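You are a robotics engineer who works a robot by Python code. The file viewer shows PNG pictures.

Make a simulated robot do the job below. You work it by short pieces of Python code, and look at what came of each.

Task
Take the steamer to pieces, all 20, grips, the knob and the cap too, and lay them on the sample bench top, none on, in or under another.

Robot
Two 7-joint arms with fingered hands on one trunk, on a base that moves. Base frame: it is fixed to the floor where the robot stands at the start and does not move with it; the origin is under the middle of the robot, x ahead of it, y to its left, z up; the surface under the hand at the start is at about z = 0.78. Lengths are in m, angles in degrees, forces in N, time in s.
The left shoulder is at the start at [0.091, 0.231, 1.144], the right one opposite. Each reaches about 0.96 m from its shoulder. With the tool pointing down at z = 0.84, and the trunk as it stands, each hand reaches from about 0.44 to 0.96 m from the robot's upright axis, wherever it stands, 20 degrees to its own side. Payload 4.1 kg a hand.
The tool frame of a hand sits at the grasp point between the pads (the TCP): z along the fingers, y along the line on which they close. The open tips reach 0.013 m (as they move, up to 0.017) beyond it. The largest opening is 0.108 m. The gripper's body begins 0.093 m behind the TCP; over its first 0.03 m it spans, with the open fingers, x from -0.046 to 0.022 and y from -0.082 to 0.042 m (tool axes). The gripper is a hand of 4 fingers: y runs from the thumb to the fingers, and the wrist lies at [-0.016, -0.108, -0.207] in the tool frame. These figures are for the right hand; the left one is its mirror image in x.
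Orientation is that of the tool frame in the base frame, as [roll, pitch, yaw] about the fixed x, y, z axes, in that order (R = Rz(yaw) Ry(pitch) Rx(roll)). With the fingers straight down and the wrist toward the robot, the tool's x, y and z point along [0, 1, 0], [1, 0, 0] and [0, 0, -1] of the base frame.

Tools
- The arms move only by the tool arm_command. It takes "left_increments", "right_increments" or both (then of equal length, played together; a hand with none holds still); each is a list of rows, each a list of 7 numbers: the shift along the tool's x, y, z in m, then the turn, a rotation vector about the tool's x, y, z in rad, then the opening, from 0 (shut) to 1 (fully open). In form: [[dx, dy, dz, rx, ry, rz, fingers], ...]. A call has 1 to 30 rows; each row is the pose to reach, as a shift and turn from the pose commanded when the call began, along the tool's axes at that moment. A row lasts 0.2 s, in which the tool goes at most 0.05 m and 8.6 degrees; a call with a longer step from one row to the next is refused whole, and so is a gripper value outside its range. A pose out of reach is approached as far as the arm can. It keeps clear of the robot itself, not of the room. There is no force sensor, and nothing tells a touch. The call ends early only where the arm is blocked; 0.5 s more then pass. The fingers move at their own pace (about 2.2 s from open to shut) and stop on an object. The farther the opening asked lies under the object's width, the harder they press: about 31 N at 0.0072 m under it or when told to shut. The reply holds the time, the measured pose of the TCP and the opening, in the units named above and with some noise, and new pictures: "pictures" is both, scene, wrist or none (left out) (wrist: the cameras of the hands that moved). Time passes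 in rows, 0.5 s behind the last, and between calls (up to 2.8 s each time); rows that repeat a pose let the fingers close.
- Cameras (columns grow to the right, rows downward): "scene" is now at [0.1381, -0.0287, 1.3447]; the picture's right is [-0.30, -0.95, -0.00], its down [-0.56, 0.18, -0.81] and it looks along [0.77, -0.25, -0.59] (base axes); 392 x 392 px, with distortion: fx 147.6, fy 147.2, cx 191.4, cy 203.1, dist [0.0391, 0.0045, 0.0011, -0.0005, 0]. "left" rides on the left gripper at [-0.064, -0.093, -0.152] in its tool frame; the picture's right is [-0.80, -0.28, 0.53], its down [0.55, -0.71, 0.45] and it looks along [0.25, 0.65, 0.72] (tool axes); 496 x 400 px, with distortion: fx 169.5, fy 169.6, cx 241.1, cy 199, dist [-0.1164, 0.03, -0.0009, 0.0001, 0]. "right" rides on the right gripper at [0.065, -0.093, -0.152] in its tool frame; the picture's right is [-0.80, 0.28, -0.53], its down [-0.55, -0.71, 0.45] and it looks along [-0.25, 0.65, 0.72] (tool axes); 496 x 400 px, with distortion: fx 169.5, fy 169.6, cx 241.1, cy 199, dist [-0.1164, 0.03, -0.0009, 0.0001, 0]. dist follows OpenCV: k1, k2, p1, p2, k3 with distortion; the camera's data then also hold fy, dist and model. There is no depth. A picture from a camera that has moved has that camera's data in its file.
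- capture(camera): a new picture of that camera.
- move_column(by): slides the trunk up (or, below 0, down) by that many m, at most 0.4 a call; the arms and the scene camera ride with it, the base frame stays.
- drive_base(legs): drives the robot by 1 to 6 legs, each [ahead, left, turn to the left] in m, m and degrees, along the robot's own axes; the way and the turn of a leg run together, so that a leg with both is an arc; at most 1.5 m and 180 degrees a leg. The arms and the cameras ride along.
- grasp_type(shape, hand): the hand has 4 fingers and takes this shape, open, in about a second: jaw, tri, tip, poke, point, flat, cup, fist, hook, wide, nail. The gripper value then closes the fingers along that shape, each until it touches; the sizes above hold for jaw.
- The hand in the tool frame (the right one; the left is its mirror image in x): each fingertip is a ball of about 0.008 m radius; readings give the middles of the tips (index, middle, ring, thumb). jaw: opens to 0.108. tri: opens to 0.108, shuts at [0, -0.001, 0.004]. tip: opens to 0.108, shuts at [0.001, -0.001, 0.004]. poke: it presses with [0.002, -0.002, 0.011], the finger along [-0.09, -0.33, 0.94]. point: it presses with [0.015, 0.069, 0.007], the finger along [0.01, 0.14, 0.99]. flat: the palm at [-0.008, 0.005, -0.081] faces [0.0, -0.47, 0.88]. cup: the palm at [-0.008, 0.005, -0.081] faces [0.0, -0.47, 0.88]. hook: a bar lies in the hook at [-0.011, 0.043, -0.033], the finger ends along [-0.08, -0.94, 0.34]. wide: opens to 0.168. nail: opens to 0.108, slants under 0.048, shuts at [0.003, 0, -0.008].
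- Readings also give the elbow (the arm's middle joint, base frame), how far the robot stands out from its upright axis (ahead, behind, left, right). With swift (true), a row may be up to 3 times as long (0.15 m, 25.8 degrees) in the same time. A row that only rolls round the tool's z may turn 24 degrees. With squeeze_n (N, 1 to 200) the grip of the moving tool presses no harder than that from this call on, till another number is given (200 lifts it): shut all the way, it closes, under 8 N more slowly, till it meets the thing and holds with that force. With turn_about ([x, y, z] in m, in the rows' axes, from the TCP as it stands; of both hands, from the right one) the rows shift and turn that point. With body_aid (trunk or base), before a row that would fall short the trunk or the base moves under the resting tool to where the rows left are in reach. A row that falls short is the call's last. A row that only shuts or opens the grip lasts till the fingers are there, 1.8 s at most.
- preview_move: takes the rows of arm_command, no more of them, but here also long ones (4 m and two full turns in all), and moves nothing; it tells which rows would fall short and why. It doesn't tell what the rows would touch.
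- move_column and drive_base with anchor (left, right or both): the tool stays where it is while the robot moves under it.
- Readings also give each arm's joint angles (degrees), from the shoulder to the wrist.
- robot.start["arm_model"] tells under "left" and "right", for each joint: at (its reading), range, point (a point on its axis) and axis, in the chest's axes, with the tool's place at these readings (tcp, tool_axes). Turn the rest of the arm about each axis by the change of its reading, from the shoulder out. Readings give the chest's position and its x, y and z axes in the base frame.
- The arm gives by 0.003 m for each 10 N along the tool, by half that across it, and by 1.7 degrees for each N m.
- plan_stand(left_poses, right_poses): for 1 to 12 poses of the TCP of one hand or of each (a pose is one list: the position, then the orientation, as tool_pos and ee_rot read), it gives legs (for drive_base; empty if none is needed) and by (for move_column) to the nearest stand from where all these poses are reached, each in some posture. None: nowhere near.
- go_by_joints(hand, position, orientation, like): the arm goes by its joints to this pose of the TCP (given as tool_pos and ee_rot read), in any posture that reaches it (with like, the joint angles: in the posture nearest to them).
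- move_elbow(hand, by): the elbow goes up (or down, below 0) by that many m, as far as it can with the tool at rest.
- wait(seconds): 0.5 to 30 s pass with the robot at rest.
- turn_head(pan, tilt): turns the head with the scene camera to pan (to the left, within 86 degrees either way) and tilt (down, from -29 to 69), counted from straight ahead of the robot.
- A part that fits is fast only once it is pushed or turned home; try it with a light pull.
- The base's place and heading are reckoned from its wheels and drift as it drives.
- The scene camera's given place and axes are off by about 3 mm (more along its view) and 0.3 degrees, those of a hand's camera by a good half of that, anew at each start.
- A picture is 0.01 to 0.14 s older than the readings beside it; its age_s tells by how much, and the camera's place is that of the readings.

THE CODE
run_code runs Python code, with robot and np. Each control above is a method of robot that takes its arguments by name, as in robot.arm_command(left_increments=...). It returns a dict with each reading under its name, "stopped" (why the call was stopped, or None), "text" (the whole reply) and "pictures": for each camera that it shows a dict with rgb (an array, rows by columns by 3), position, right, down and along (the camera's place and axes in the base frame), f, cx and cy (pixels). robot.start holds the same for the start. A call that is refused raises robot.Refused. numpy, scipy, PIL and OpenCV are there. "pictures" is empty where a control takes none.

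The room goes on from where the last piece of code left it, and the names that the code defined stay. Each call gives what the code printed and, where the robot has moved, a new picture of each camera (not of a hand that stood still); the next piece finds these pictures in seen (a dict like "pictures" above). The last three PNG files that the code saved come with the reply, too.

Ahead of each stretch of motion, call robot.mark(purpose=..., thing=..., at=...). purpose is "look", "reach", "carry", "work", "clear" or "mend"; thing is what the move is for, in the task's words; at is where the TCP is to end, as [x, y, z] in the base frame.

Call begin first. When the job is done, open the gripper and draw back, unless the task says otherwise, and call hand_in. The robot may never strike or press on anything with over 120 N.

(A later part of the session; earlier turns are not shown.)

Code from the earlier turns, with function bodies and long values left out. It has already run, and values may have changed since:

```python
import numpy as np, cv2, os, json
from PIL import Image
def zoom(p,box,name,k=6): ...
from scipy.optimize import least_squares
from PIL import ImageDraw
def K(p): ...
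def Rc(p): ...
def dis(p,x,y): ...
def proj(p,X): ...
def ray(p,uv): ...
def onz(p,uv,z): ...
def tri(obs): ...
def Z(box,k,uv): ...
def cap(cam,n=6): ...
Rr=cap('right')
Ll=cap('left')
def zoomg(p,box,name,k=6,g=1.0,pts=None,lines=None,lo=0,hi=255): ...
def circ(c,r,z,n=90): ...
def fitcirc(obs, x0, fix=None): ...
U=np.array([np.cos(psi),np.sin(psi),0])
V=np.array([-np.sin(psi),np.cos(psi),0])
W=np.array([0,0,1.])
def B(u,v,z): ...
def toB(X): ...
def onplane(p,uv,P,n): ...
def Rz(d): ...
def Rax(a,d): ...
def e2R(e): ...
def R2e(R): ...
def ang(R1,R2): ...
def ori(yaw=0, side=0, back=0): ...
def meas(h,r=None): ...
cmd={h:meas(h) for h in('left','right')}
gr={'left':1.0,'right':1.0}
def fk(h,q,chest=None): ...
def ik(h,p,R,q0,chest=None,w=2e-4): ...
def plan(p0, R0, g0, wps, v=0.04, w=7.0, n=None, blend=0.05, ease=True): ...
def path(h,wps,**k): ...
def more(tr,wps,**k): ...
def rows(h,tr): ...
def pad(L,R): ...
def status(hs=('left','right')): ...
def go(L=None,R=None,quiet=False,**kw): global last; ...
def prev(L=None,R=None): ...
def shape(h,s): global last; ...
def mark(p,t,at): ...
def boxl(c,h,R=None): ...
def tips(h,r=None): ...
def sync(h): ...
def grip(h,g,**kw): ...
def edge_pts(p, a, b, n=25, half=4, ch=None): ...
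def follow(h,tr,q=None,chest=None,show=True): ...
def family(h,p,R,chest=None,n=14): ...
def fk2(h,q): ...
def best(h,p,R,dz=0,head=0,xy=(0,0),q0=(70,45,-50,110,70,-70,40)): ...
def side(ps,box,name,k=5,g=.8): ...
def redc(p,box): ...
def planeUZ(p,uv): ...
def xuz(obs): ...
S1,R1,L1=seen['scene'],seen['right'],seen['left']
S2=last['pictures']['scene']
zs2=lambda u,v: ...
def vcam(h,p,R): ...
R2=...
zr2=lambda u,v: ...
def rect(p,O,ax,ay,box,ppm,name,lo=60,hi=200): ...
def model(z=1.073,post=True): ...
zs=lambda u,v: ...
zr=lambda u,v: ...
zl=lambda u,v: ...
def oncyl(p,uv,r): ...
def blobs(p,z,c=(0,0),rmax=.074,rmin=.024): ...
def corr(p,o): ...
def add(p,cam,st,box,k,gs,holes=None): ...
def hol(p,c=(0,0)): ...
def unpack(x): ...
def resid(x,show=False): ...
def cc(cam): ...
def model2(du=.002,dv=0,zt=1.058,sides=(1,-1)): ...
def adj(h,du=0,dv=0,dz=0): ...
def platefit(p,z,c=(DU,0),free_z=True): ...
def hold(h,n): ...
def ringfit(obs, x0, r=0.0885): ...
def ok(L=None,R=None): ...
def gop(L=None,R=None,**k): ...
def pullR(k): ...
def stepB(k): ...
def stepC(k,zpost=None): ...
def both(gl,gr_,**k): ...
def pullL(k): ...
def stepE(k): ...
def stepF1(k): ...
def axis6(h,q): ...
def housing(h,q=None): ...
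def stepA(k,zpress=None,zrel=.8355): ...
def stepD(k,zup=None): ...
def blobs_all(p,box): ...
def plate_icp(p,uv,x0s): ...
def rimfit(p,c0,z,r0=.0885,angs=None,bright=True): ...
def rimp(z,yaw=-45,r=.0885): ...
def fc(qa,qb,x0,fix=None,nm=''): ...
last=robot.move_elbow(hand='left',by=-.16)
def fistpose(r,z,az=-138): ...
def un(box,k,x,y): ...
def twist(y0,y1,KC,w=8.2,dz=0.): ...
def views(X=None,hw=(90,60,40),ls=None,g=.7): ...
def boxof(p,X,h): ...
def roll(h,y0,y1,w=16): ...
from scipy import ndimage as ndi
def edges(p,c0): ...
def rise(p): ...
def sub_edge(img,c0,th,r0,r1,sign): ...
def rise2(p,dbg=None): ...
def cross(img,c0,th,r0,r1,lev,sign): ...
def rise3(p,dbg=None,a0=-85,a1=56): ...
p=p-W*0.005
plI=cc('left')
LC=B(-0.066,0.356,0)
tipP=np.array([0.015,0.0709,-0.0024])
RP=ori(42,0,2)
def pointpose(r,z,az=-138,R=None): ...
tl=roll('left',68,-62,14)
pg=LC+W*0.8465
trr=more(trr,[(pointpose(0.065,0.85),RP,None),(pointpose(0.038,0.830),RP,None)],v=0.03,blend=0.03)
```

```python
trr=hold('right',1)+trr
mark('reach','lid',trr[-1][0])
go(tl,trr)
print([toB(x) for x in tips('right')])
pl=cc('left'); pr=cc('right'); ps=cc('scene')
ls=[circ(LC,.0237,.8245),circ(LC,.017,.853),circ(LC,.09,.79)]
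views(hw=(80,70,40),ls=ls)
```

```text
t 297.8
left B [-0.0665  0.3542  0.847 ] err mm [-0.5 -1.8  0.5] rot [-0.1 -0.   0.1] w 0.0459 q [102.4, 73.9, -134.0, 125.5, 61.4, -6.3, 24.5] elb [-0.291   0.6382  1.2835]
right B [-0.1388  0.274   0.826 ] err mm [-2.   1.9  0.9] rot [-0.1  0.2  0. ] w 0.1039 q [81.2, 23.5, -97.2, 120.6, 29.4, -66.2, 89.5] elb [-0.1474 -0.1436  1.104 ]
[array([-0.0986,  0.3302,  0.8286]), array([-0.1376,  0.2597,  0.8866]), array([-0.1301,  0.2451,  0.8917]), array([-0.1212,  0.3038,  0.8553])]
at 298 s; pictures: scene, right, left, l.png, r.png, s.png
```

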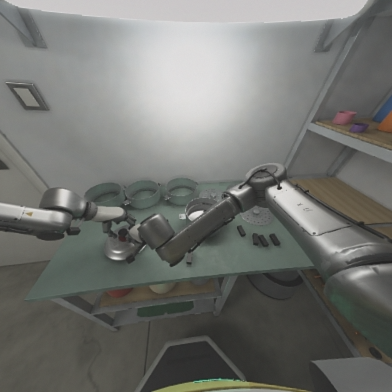

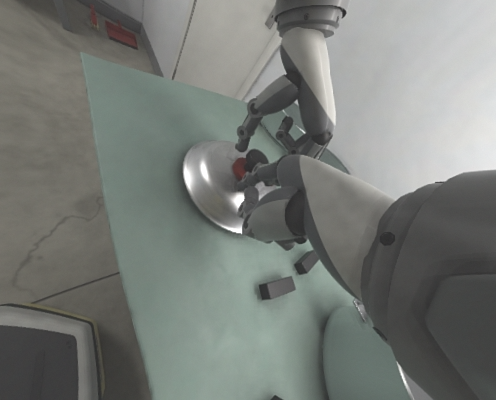

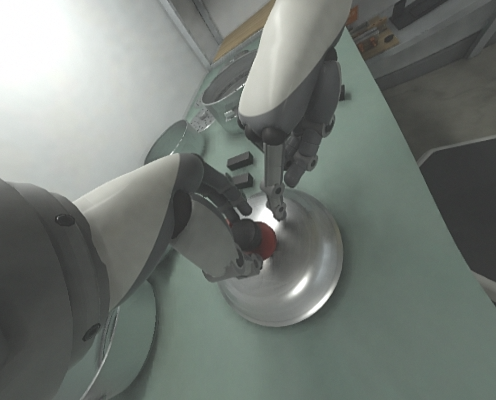

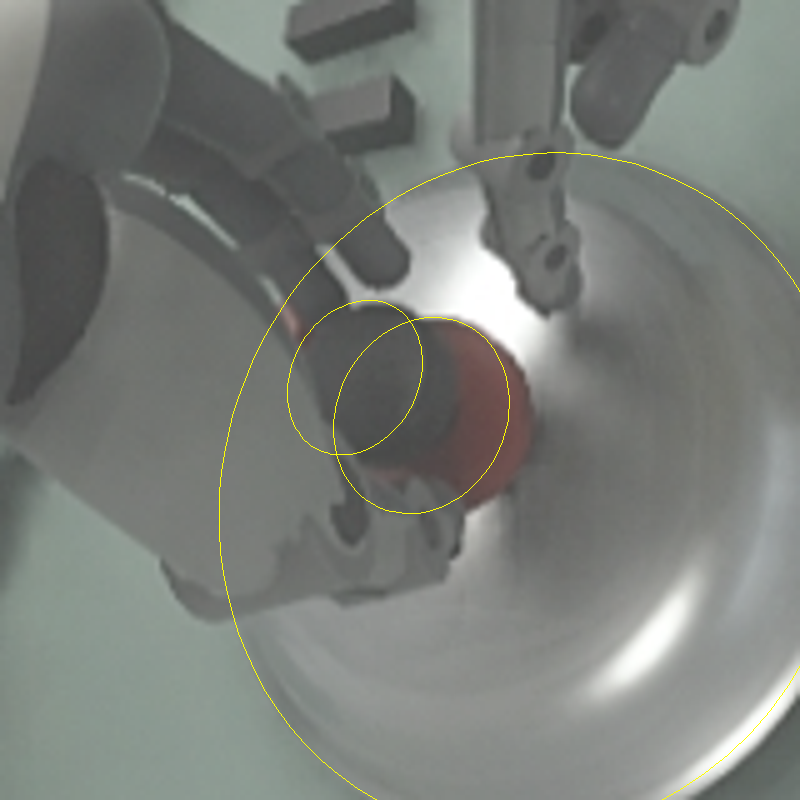

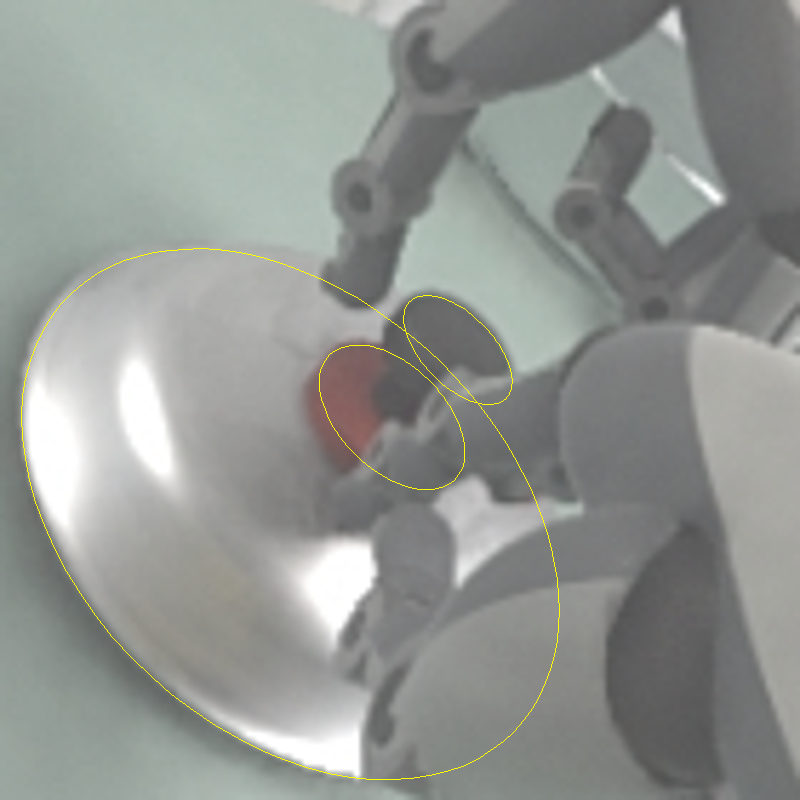

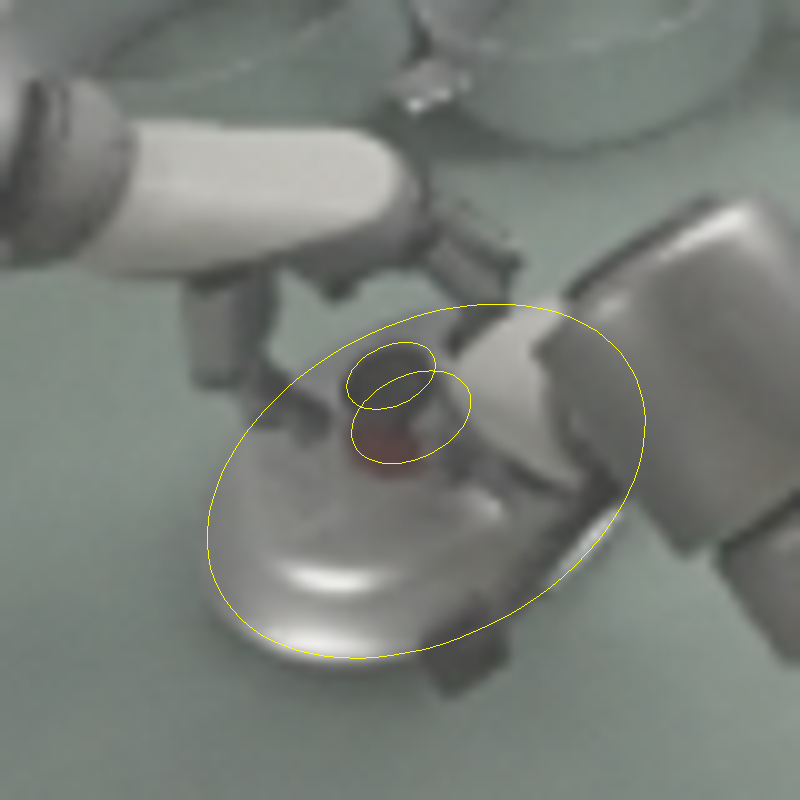

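```python
b1=boxof(pl,LC+W*.83,80); b2=boxof(pr,LC+W*.83,70); k1=5; k2=800/140
p,R=meas('right'); print(last['right_fingertips'])
for nm,a,b in (('pip',(540,165),(432,425)),('dip',(555,258),(378,455))):
    X,e=tri([(pl,un(b1,k1,*a)),(pr,un(b2,k2,*b))]); d=toB(X)-toB(LC)
    print(nm,toB(X),e,'tool',np.round(R.T@(X-p),4),'r',np.hypot(d[0],d[1]))
print(rise3(pl))
o=[(pr,un(b2,k2,*q)) for q in [(403,312),(415,294),(440,292),(475,310),(500,340),(512,370)]]
c,e=fitcirc(o,[LC[0],LC[1],.017,.853],{2:.017,3:.853}); print(toB(np.array([c[0],c[1],0])),e)
zoomg(pr,(238,140,278,185),'r.png',k=18,g=.55)
```

```text
[[0.0149, 0.0675, -0.0005], [-0.0114, -0.0067, -0.0608], [-0.0273, -0.0108, -0.0661], [0.0104, 0.0339, -0.0282]]
pip [-0.1133  0.3232  0.8702] [array([-0.6, -0.4]), array([-0.6, -0. ])] tool [ 0.0195  0.0533 -0.0426] r 0.057555645125751086
dip [-0.1071  0.3309  0.8477] [array([-1.2, -0.8]), array([-1.2, -0.1])] tool [ 0.0211  0.0623 -0.0198] r 0.0481997535518877
(array([-0.0692,  0.357 ]), np.float64(0.8436), np.float64(0.45), np.float64(0.19))
[-0.0644  0.3581  0.    ] [ 0.5 -0.4 -0.2  0.5 -0.1  0. ]
at 298 s; pictures: r.png
```

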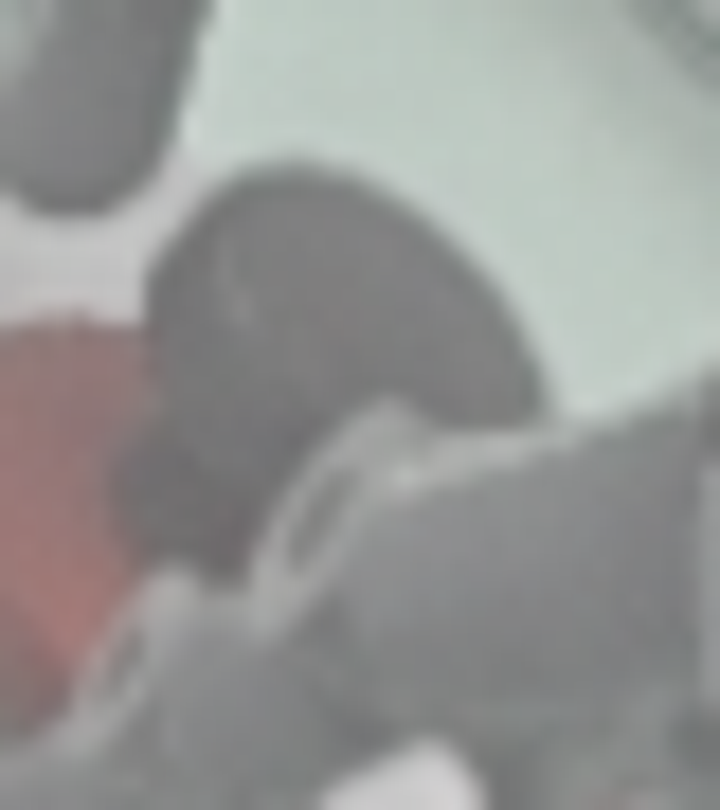

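```python
LC=B(-0.068,0.356,0)
tipP=np.array([0.0149,0.0675,-0.0005]); RP=ori(42,0,-5)
offR=U*0.002-V*0.0019
pa_=pointpose(0.0365,0.826)+offR; pb_=pointpose(0.0365,0.8225-0.0145)+offR
trr=path('right',[(pa_,RP,None)],n=2); trr=more(trr,[(pb_,None,None)],n=4)
p,R=cmd['left']; pg=p-U*0.0015+V*0.0018-W*0.003
tl=path('left',[(pg,None,0.38)],n=3)
mark('work','lid',pb_)
gop(tl,trr)
print(last['right_fingertips'],[toB(x) for x in tips('right')])
mark('reach','knob',pg)
grip('left',0.0); print(last['left_fingertips'],[toB(x) for x in tips('left')])
pl0=cc('left'); pr0=cc('right'); pl=pl0; pr=pr0
views(hw=(60,50,40))
```

```text
t 300.1
left B [-0.068   0.3582  0.8433] err mm [-0.5  0.4 -0.2] rot [-0.1 -0.1  0.2] w 0.0405 q [101.7, 73.9, -134.1, 125.0, 61.5, -5.9, 23.8] elb [-0.2917  0.6409  1.2835]
right B [-0.1317  0.2757  0.8227] err mm [1.5 2.1 9.3] rot [ 1.9 -2.2 -0.2] w 0.0001 q [83.4, 22.7, -97.0, 117.6, 36.2, -63.5, 87.4] elb [-0.1422 -0.1341  1.1174]
[[0.0146, 0.0692, -0.0011], [-0.0114, -0.0067, -0.0608], [-0.0273, -0.0108, -0.0661], [0.0104, 0.0339, -0.0282]] [array([-0.0899,  0.3327,  0.8213]), array([-0.1269,  0.2638,  0.8836]), array([-0.1192,  0.2493,  0.8889]), array([-0.1124,  0.3065,  0.8497])]
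t 301.6
left B [-0.0675  0.3598  0.8408] err mm [ 0.   2.  -2.7] rot [ 0.1 -0.1  0.2] w 0.0249 q [101.5, 73.8, -134.0, 125.0, 61.4, -6.2, 23.9] elb [-0.2897  0.6406  1.2789]
[[-0.0094, 0.0212, 0.0043], [0.0097, 0.0199, 0.0039], [0.0279, -0.0069, -0.0658], [0.0018, -0.0194, 0.0026]] [array([-0.0657,  0.3367,  0.8364]), array([-0.0495,  0.3468,  0.8369]), array([-0.0462,  0.3789,  0.9067]), array([-0.075 ,  0.3777,  0.8382])]
at 302 s; pictures: scene, right, left, l.png, r.png, s.png
```

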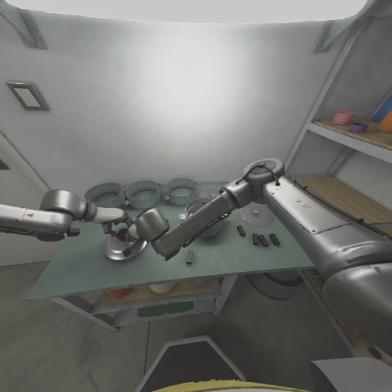

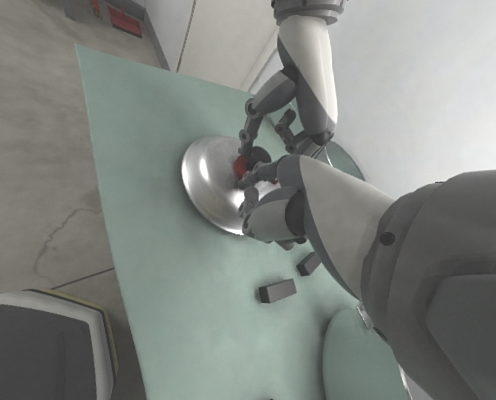

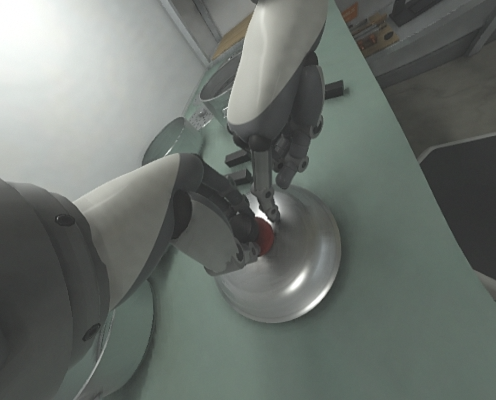

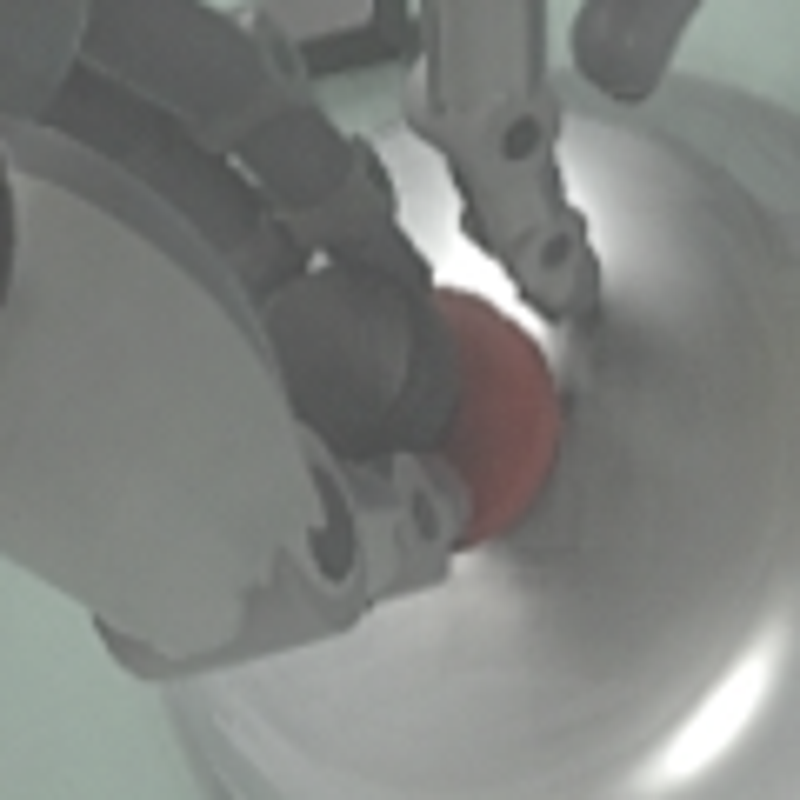

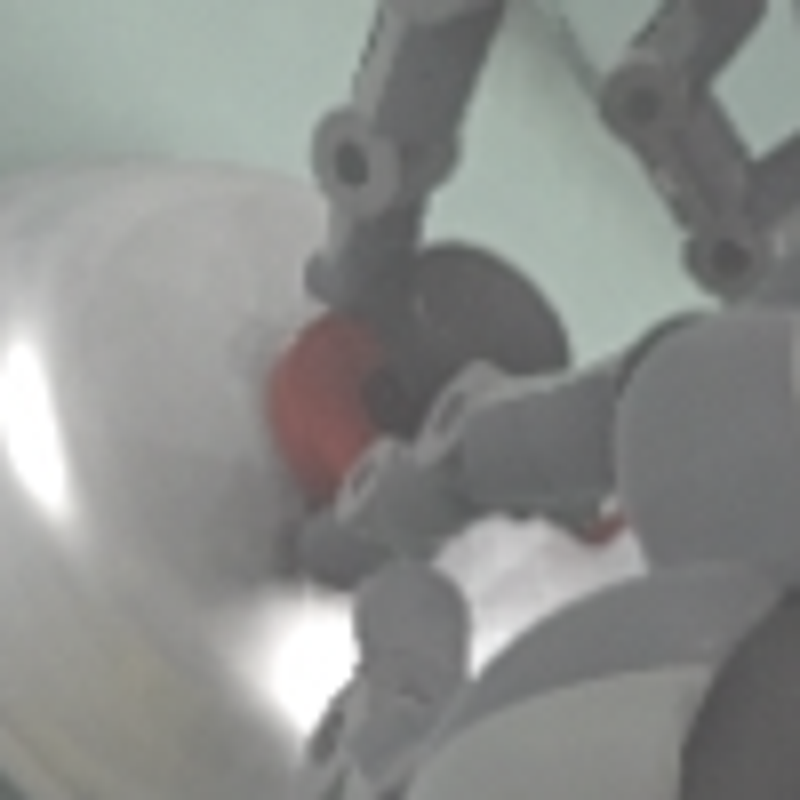

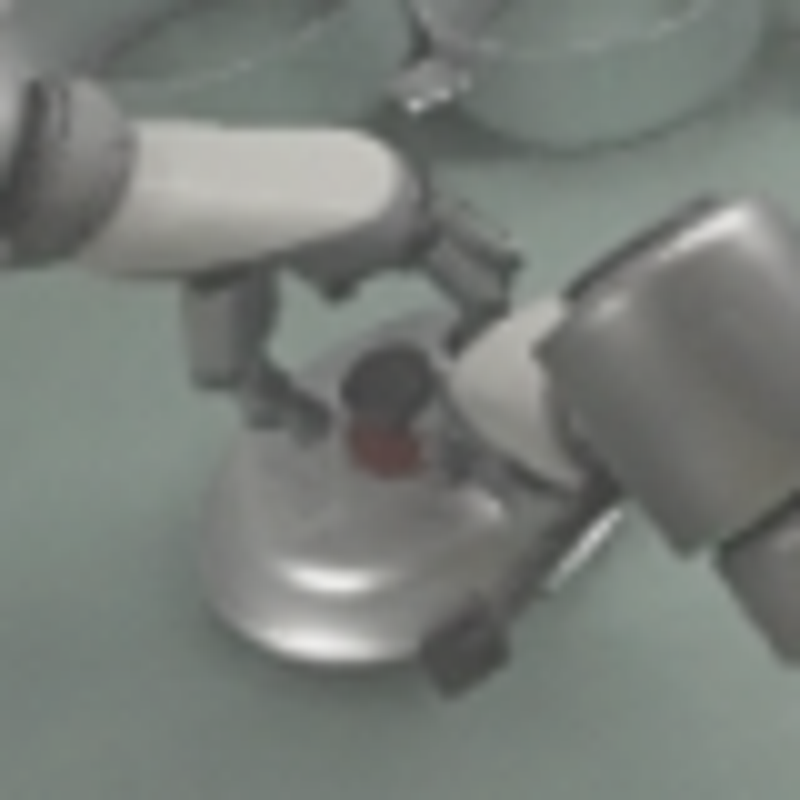

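```python
pR,RR=cmd['right']; p,R=cmd['left']
trr=path('right',[(pR-W*0.008,None,None)],n=2)
tl=hold('left',1); tl=more(tl,[(p+W*0.005,None,None)],n=3)
mark('work','knob',tl[-1][0])
go(tl,trr)
print(last['left_fingertips'],last['right_fingertips'])
pl=cc('left'); pr=cc('right')
side([pl0,pl],(212,195,322,285),'l.png',k=6,g=.6)
side([pr0,pr],(170,120,290,240),'r.png',k=6,g=.6)
```

```text
t 302.9
left B [-0.067   0.3609  0.8417] err mm [ 0.5  3.1 -6.8] rot [0.5 0.2 0.5] w 0.0226 q [102.2, 73.7, -134.6, 125.1, 61.9, -6.2, 23.8] elb [-0.2908  0.6388  1.2845]
right B [-0.1314  0.278   0.8214] err mm [ 1.7  4.4 16. ] rot [ 2.9 -3.3 -0.1] w 0.1037 q [82.4, 22.9, -97.1, 117.9, 33.5, -63.3, 88.1] elb [-0.1446 -0.1389  1.108 ]
[[-0.0094, 0.0212, 0.0043], [0.0097, 0.0199, 0.0039], [0.0269, -0.0038, -0.0713], [0.0018, -0.0194, 0.0026]] [[0.0156, 0.0684, -0.0002], [-0.0114, -0.0067, -0.0608], [-0.0273, -0.0108, -0.0661], [0.0104, 0.0339, -0.0282]]
at 303 s; pictures: scene, l.png, r.png
```

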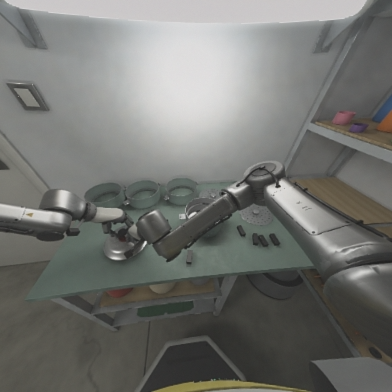

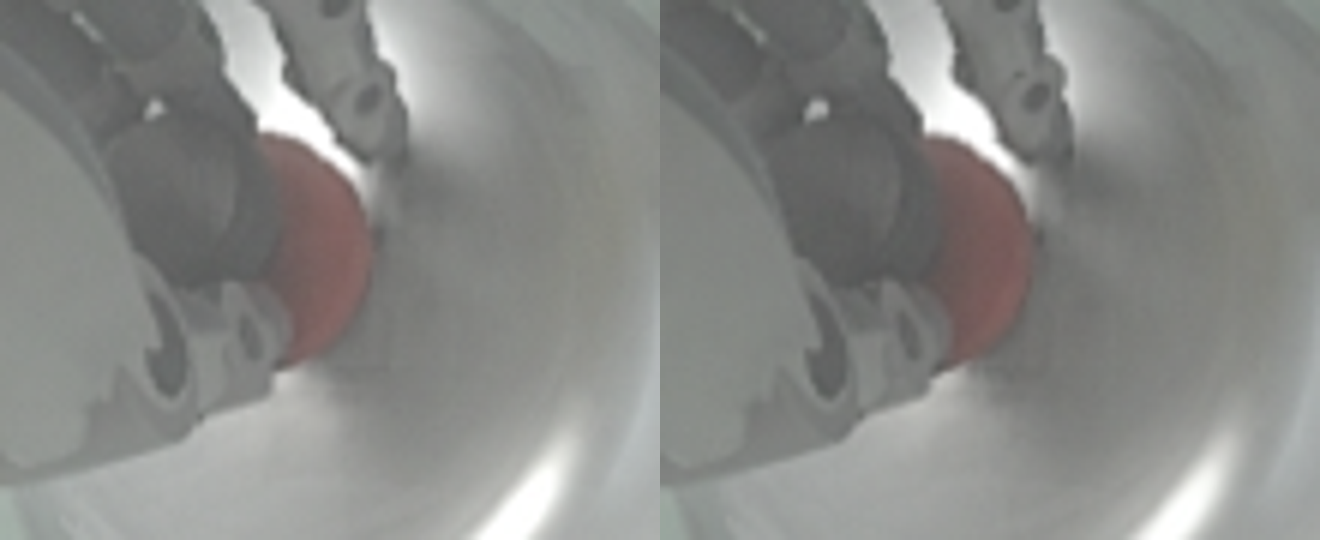

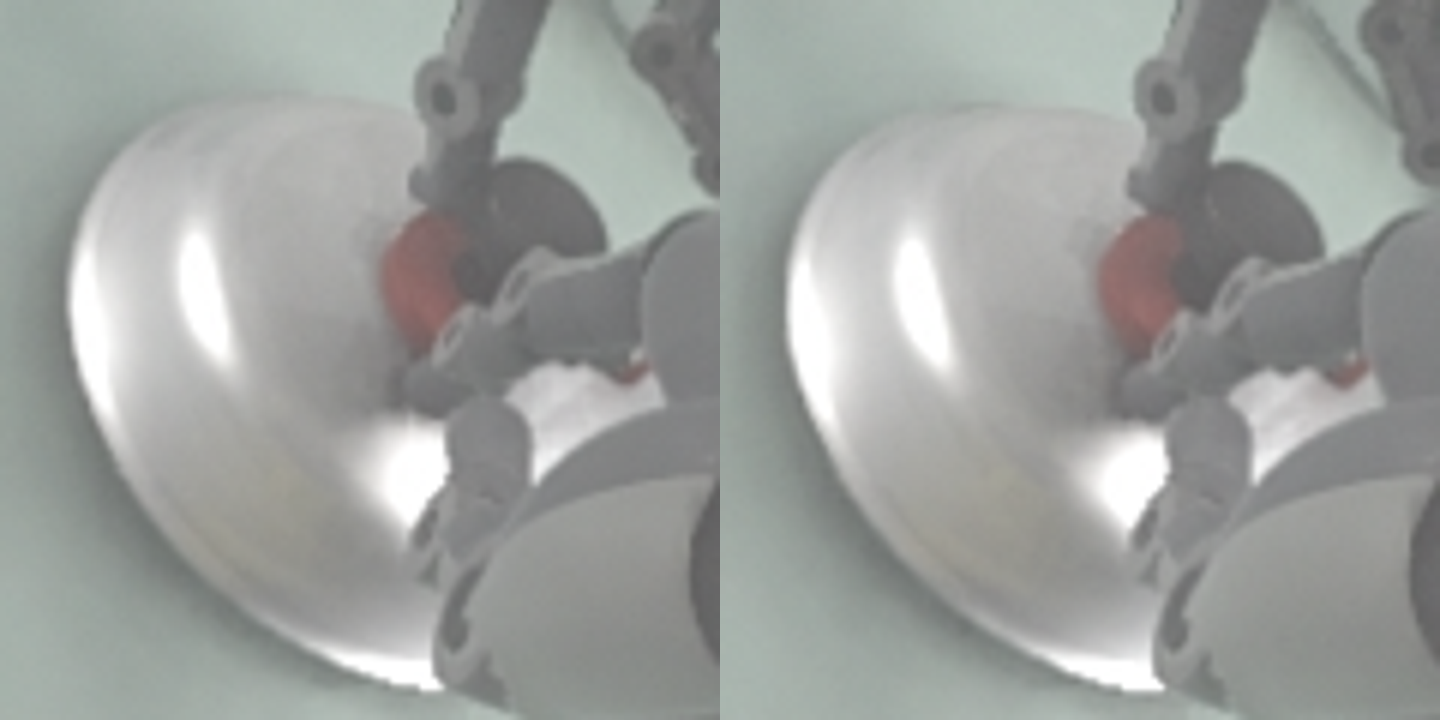

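```python
pR,RR=cmd['right']; p,R=cmd['left']
go([(p+W*0.0015,R,0.),(p+W*0.0035,R,0.)],[(pR-W*0.003,RR,0.)]*2)
print(last['left_fingertips'],last['right_fingertips'])
pl=cc('left'); pr=cc('right'); print(rise3(pl0),rise3(pl))
side([pl0,pl],(212,195,322,285),'l.png',k=6,g=.6)
side([pr0,pr],(170,120,290,240),'r.png',k=6,g=.6)
```

```text
t 303.8
left B [-0.069   0.361   0.8428] err mm [-1.5  3.2 -9.2] rot [0.6 0.2 0.5] w 0.0223 q [102.8, 73.7, -135.2, 125.2, 62.3, -6.1, 23.6] elb [-0.2886  0.6372  1.284 ]
right B [-0.1329  0.2783  0.8209] err mm [ 0.2  4.7 18.5] rot [ 3.6 -4.1 -0.1] w 0.0 q [81.8, 23.0, -97.3, 118.0, 32.0, -63.3, 88.5] elb [-0.1459 -0.1384  1.1032]
[[-0.0094, 0.0212, 0.0043], [0.0095, 0.0195, 0.0048], [0.0269, -0.0038, -0.0713], [0.0008, -0.0203, 0.0019]] [[0.0156, 0.0684, -0.0002], [-0.0114, -0.0067, -0.0608], [-0.0273, -0.0108, -0.0661], [0.0104, 0.0339, -0.0282]]
(array([-0.067 ,  0.3566]), np.float64(0.8423), np.float64(0.77), np.float64(0.34)) (array([-0.0693,  0.3591]), np.float64(0.8424), np.float64(0.79), np.float64(0.2))
at 304 s; pictures: scene, right, l.png, r.png
```

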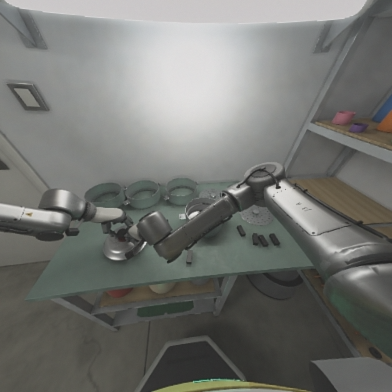

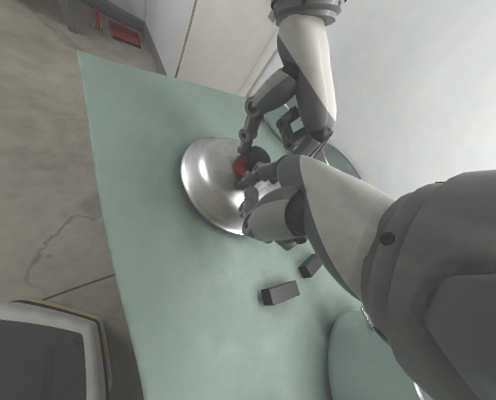

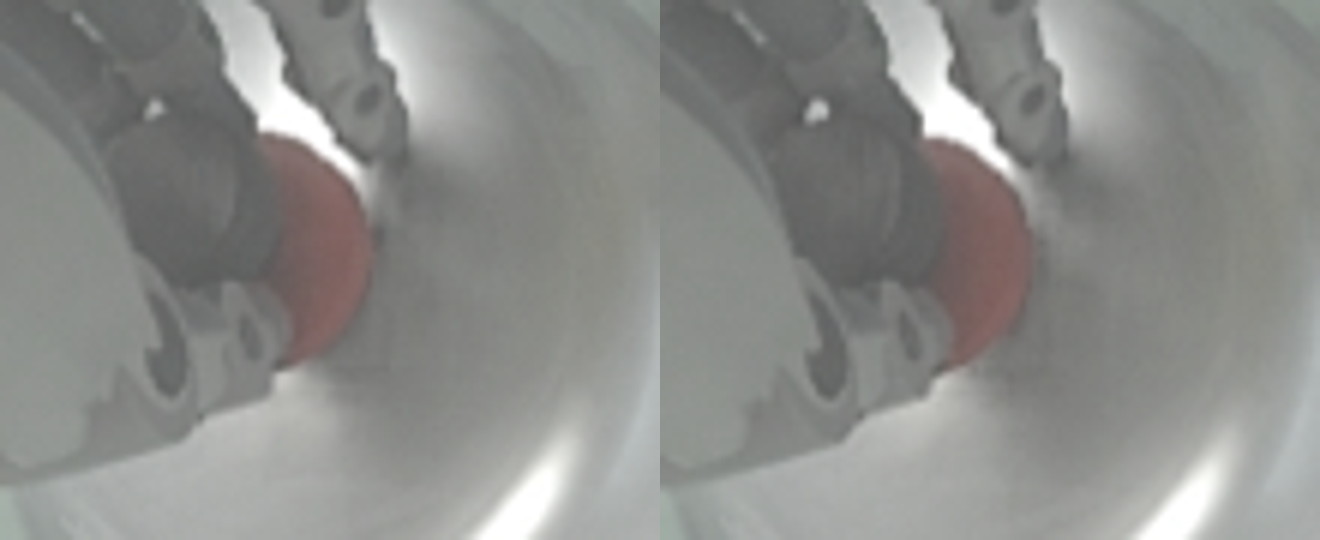

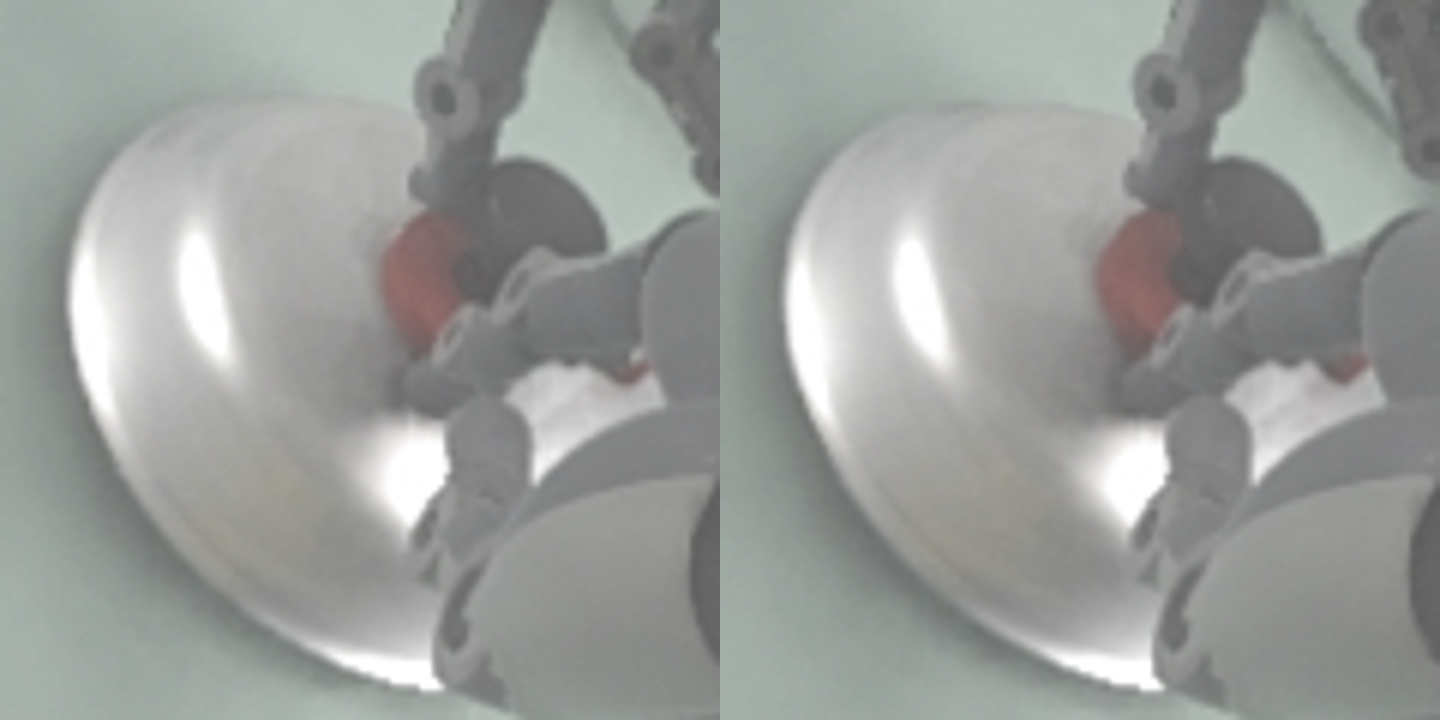

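```python
names=[k for k,v in globals().items() if isinstance(v,dict) and 'rgb' in v and 'position' in v]
for k in names:
    p=globals()[k]; print(k,toB(p['position']),np.round([np.dot(p['along'],a) for a in (U,V,W)],2),p['rgb'].shape)
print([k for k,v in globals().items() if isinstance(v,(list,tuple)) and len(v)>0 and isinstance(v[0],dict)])
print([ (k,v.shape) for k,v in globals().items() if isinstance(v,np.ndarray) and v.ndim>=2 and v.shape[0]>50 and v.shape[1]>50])
print(sorted(os.listdir('.')))
```

```text
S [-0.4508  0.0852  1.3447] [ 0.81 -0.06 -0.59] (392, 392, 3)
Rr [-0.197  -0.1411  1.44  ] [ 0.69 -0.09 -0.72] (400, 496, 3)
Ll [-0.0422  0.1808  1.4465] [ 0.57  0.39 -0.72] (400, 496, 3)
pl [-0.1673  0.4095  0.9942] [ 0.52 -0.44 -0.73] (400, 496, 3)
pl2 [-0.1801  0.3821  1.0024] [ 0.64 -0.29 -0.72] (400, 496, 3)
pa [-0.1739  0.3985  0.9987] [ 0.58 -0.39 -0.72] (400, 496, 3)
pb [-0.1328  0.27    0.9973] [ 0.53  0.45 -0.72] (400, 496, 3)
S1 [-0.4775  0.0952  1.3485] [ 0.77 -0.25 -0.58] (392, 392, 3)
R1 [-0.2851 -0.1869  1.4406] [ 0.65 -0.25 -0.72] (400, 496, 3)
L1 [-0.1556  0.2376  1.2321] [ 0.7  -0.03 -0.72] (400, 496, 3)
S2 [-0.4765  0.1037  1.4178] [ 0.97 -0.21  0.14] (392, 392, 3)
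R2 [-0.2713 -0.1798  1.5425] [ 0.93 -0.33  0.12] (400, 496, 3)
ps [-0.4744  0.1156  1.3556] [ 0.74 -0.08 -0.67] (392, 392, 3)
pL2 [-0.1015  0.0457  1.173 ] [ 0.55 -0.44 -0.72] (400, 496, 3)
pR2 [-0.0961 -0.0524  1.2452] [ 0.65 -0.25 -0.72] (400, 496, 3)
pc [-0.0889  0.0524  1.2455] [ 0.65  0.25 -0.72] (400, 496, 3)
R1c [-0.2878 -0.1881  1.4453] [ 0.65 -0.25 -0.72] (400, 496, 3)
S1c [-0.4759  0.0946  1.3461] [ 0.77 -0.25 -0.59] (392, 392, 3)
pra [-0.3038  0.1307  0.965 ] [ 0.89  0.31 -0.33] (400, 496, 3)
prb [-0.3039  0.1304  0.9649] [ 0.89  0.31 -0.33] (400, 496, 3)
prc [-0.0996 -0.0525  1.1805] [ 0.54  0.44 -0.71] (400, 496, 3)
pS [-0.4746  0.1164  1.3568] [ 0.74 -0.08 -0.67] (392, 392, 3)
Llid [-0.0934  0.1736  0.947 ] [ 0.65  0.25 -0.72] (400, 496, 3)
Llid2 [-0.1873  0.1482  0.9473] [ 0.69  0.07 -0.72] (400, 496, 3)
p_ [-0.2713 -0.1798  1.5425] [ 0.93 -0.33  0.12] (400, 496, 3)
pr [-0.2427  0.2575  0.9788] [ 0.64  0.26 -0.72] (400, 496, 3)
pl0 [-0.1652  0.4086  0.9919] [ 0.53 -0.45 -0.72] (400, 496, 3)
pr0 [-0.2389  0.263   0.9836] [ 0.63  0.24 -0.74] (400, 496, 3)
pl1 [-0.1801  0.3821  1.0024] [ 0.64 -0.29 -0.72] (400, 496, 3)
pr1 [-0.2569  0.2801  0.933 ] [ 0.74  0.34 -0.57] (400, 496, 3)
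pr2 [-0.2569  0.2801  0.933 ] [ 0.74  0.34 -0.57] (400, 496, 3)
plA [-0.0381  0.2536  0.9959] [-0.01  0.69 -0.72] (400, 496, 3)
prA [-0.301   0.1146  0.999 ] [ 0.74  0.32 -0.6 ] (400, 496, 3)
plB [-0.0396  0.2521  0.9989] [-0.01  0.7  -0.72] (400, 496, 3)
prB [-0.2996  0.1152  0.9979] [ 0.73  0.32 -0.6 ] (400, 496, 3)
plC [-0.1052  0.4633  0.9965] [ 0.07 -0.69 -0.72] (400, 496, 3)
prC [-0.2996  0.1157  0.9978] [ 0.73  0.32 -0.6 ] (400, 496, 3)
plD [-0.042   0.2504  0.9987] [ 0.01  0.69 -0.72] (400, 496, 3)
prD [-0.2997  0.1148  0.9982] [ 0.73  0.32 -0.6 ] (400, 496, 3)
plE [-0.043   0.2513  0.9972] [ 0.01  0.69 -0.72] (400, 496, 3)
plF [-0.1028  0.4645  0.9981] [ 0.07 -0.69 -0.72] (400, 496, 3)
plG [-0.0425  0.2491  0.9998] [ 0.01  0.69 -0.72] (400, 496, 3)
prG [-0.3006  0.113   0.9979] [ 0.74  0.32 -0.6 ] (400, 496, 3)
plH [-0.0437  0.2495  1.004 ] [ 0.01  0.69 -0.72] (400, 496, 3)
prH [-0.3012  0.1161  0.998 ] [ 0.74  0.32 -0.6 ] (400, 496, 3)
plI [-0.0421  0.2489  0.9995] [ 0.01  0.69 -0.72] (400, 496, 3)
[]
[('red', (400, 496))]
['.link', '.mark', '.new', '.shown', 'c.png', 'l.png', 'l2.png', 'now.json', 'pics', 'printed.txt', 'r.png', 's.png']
at 304 s; pictures: none, as the robot has not moved
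```

```python
side([R2],(0,0,496,400),'l.png',k=2.5,g=1.6)
side([S2],(0,0,392,392),'s.png',k=2.5,g=1.6)
side([R1],(0,0,496,400),'r.png',k=2.5,g=1.2)
```

```text
at 304 s; pictures: l.png, s.png, r.png
```

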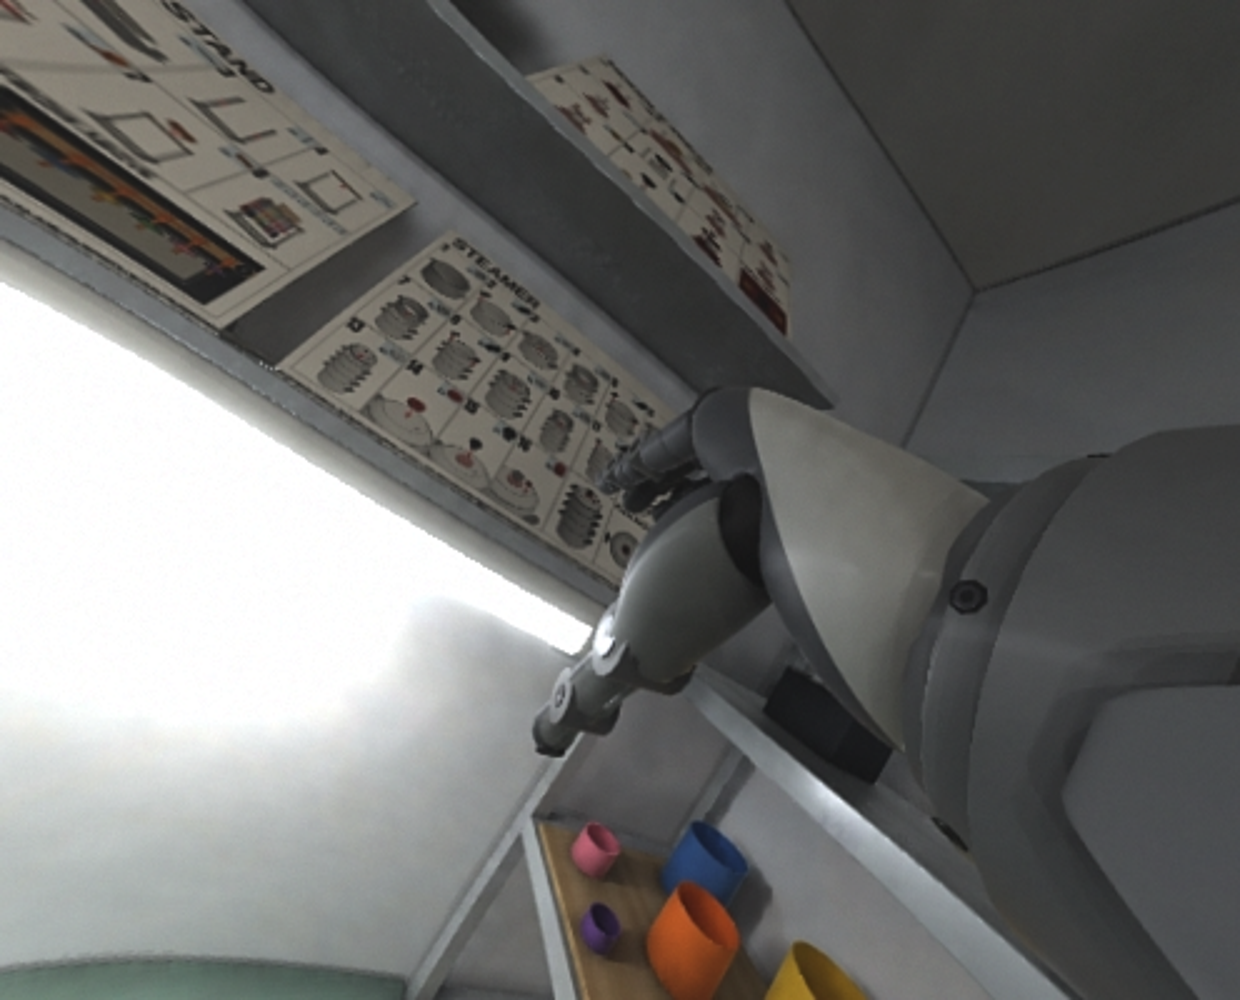

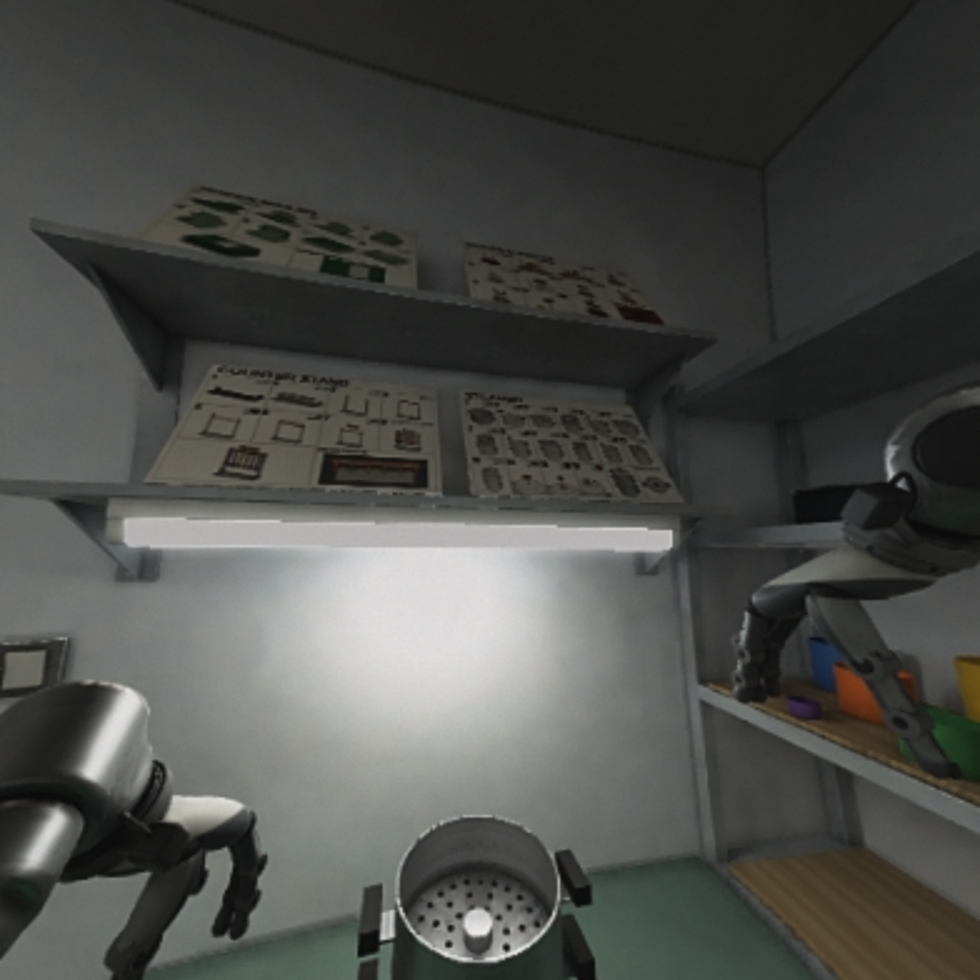

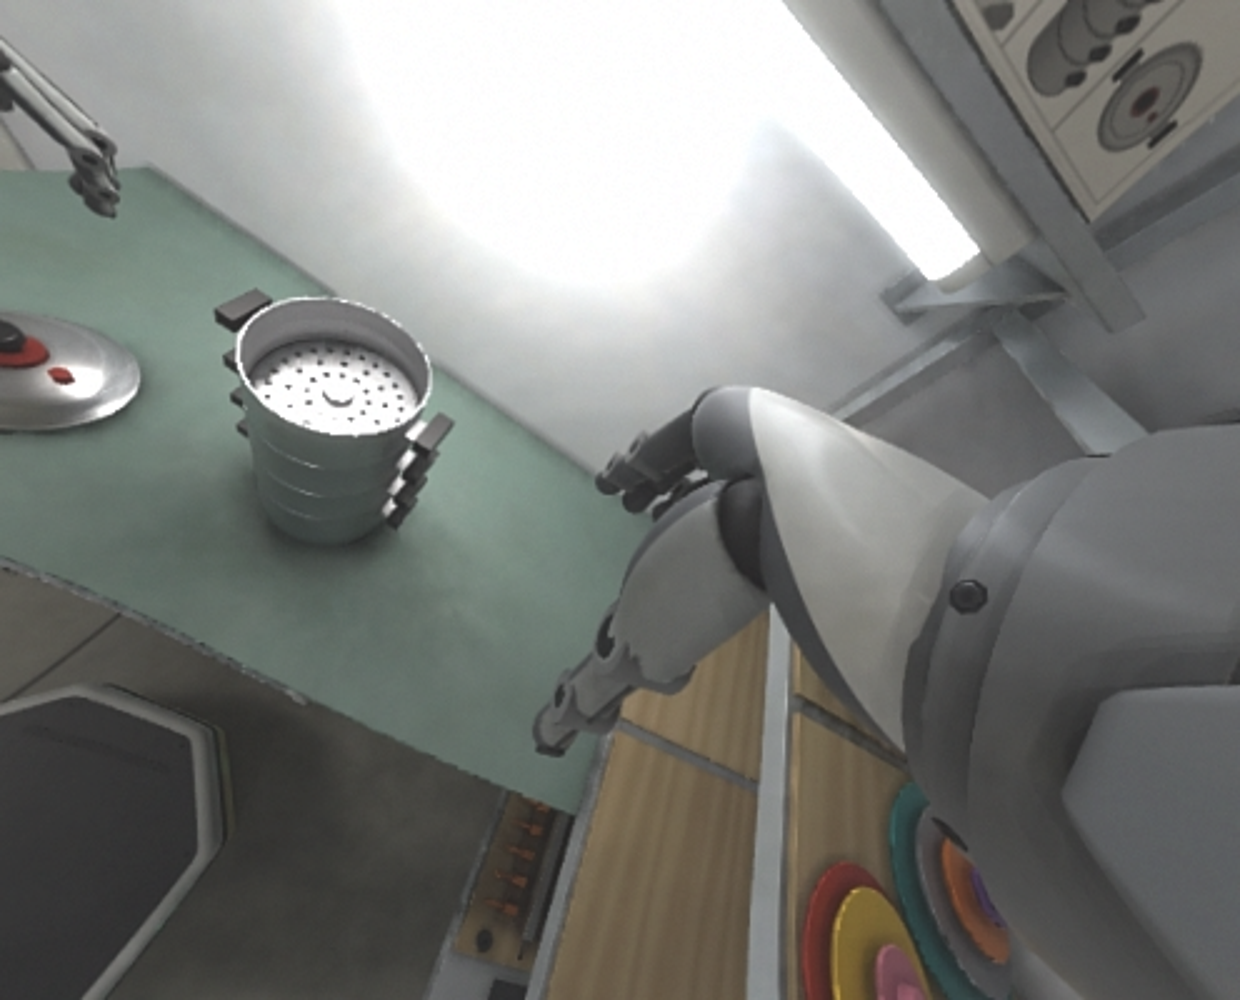

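```python
im=zoomg(R2,(130,130,250,235),'tmp.png',k=10,g=1.0,lo=40,hi=190).rotate(36,resample=Image.BICUBIC); im.save('l.png'); os.remove('tmp.png')
side([Rr,Ll],(0,0,496,400),'r.png',k=1.6,g=1.2)
```

```text
at 304 s; pictures: l.png, r.png
```

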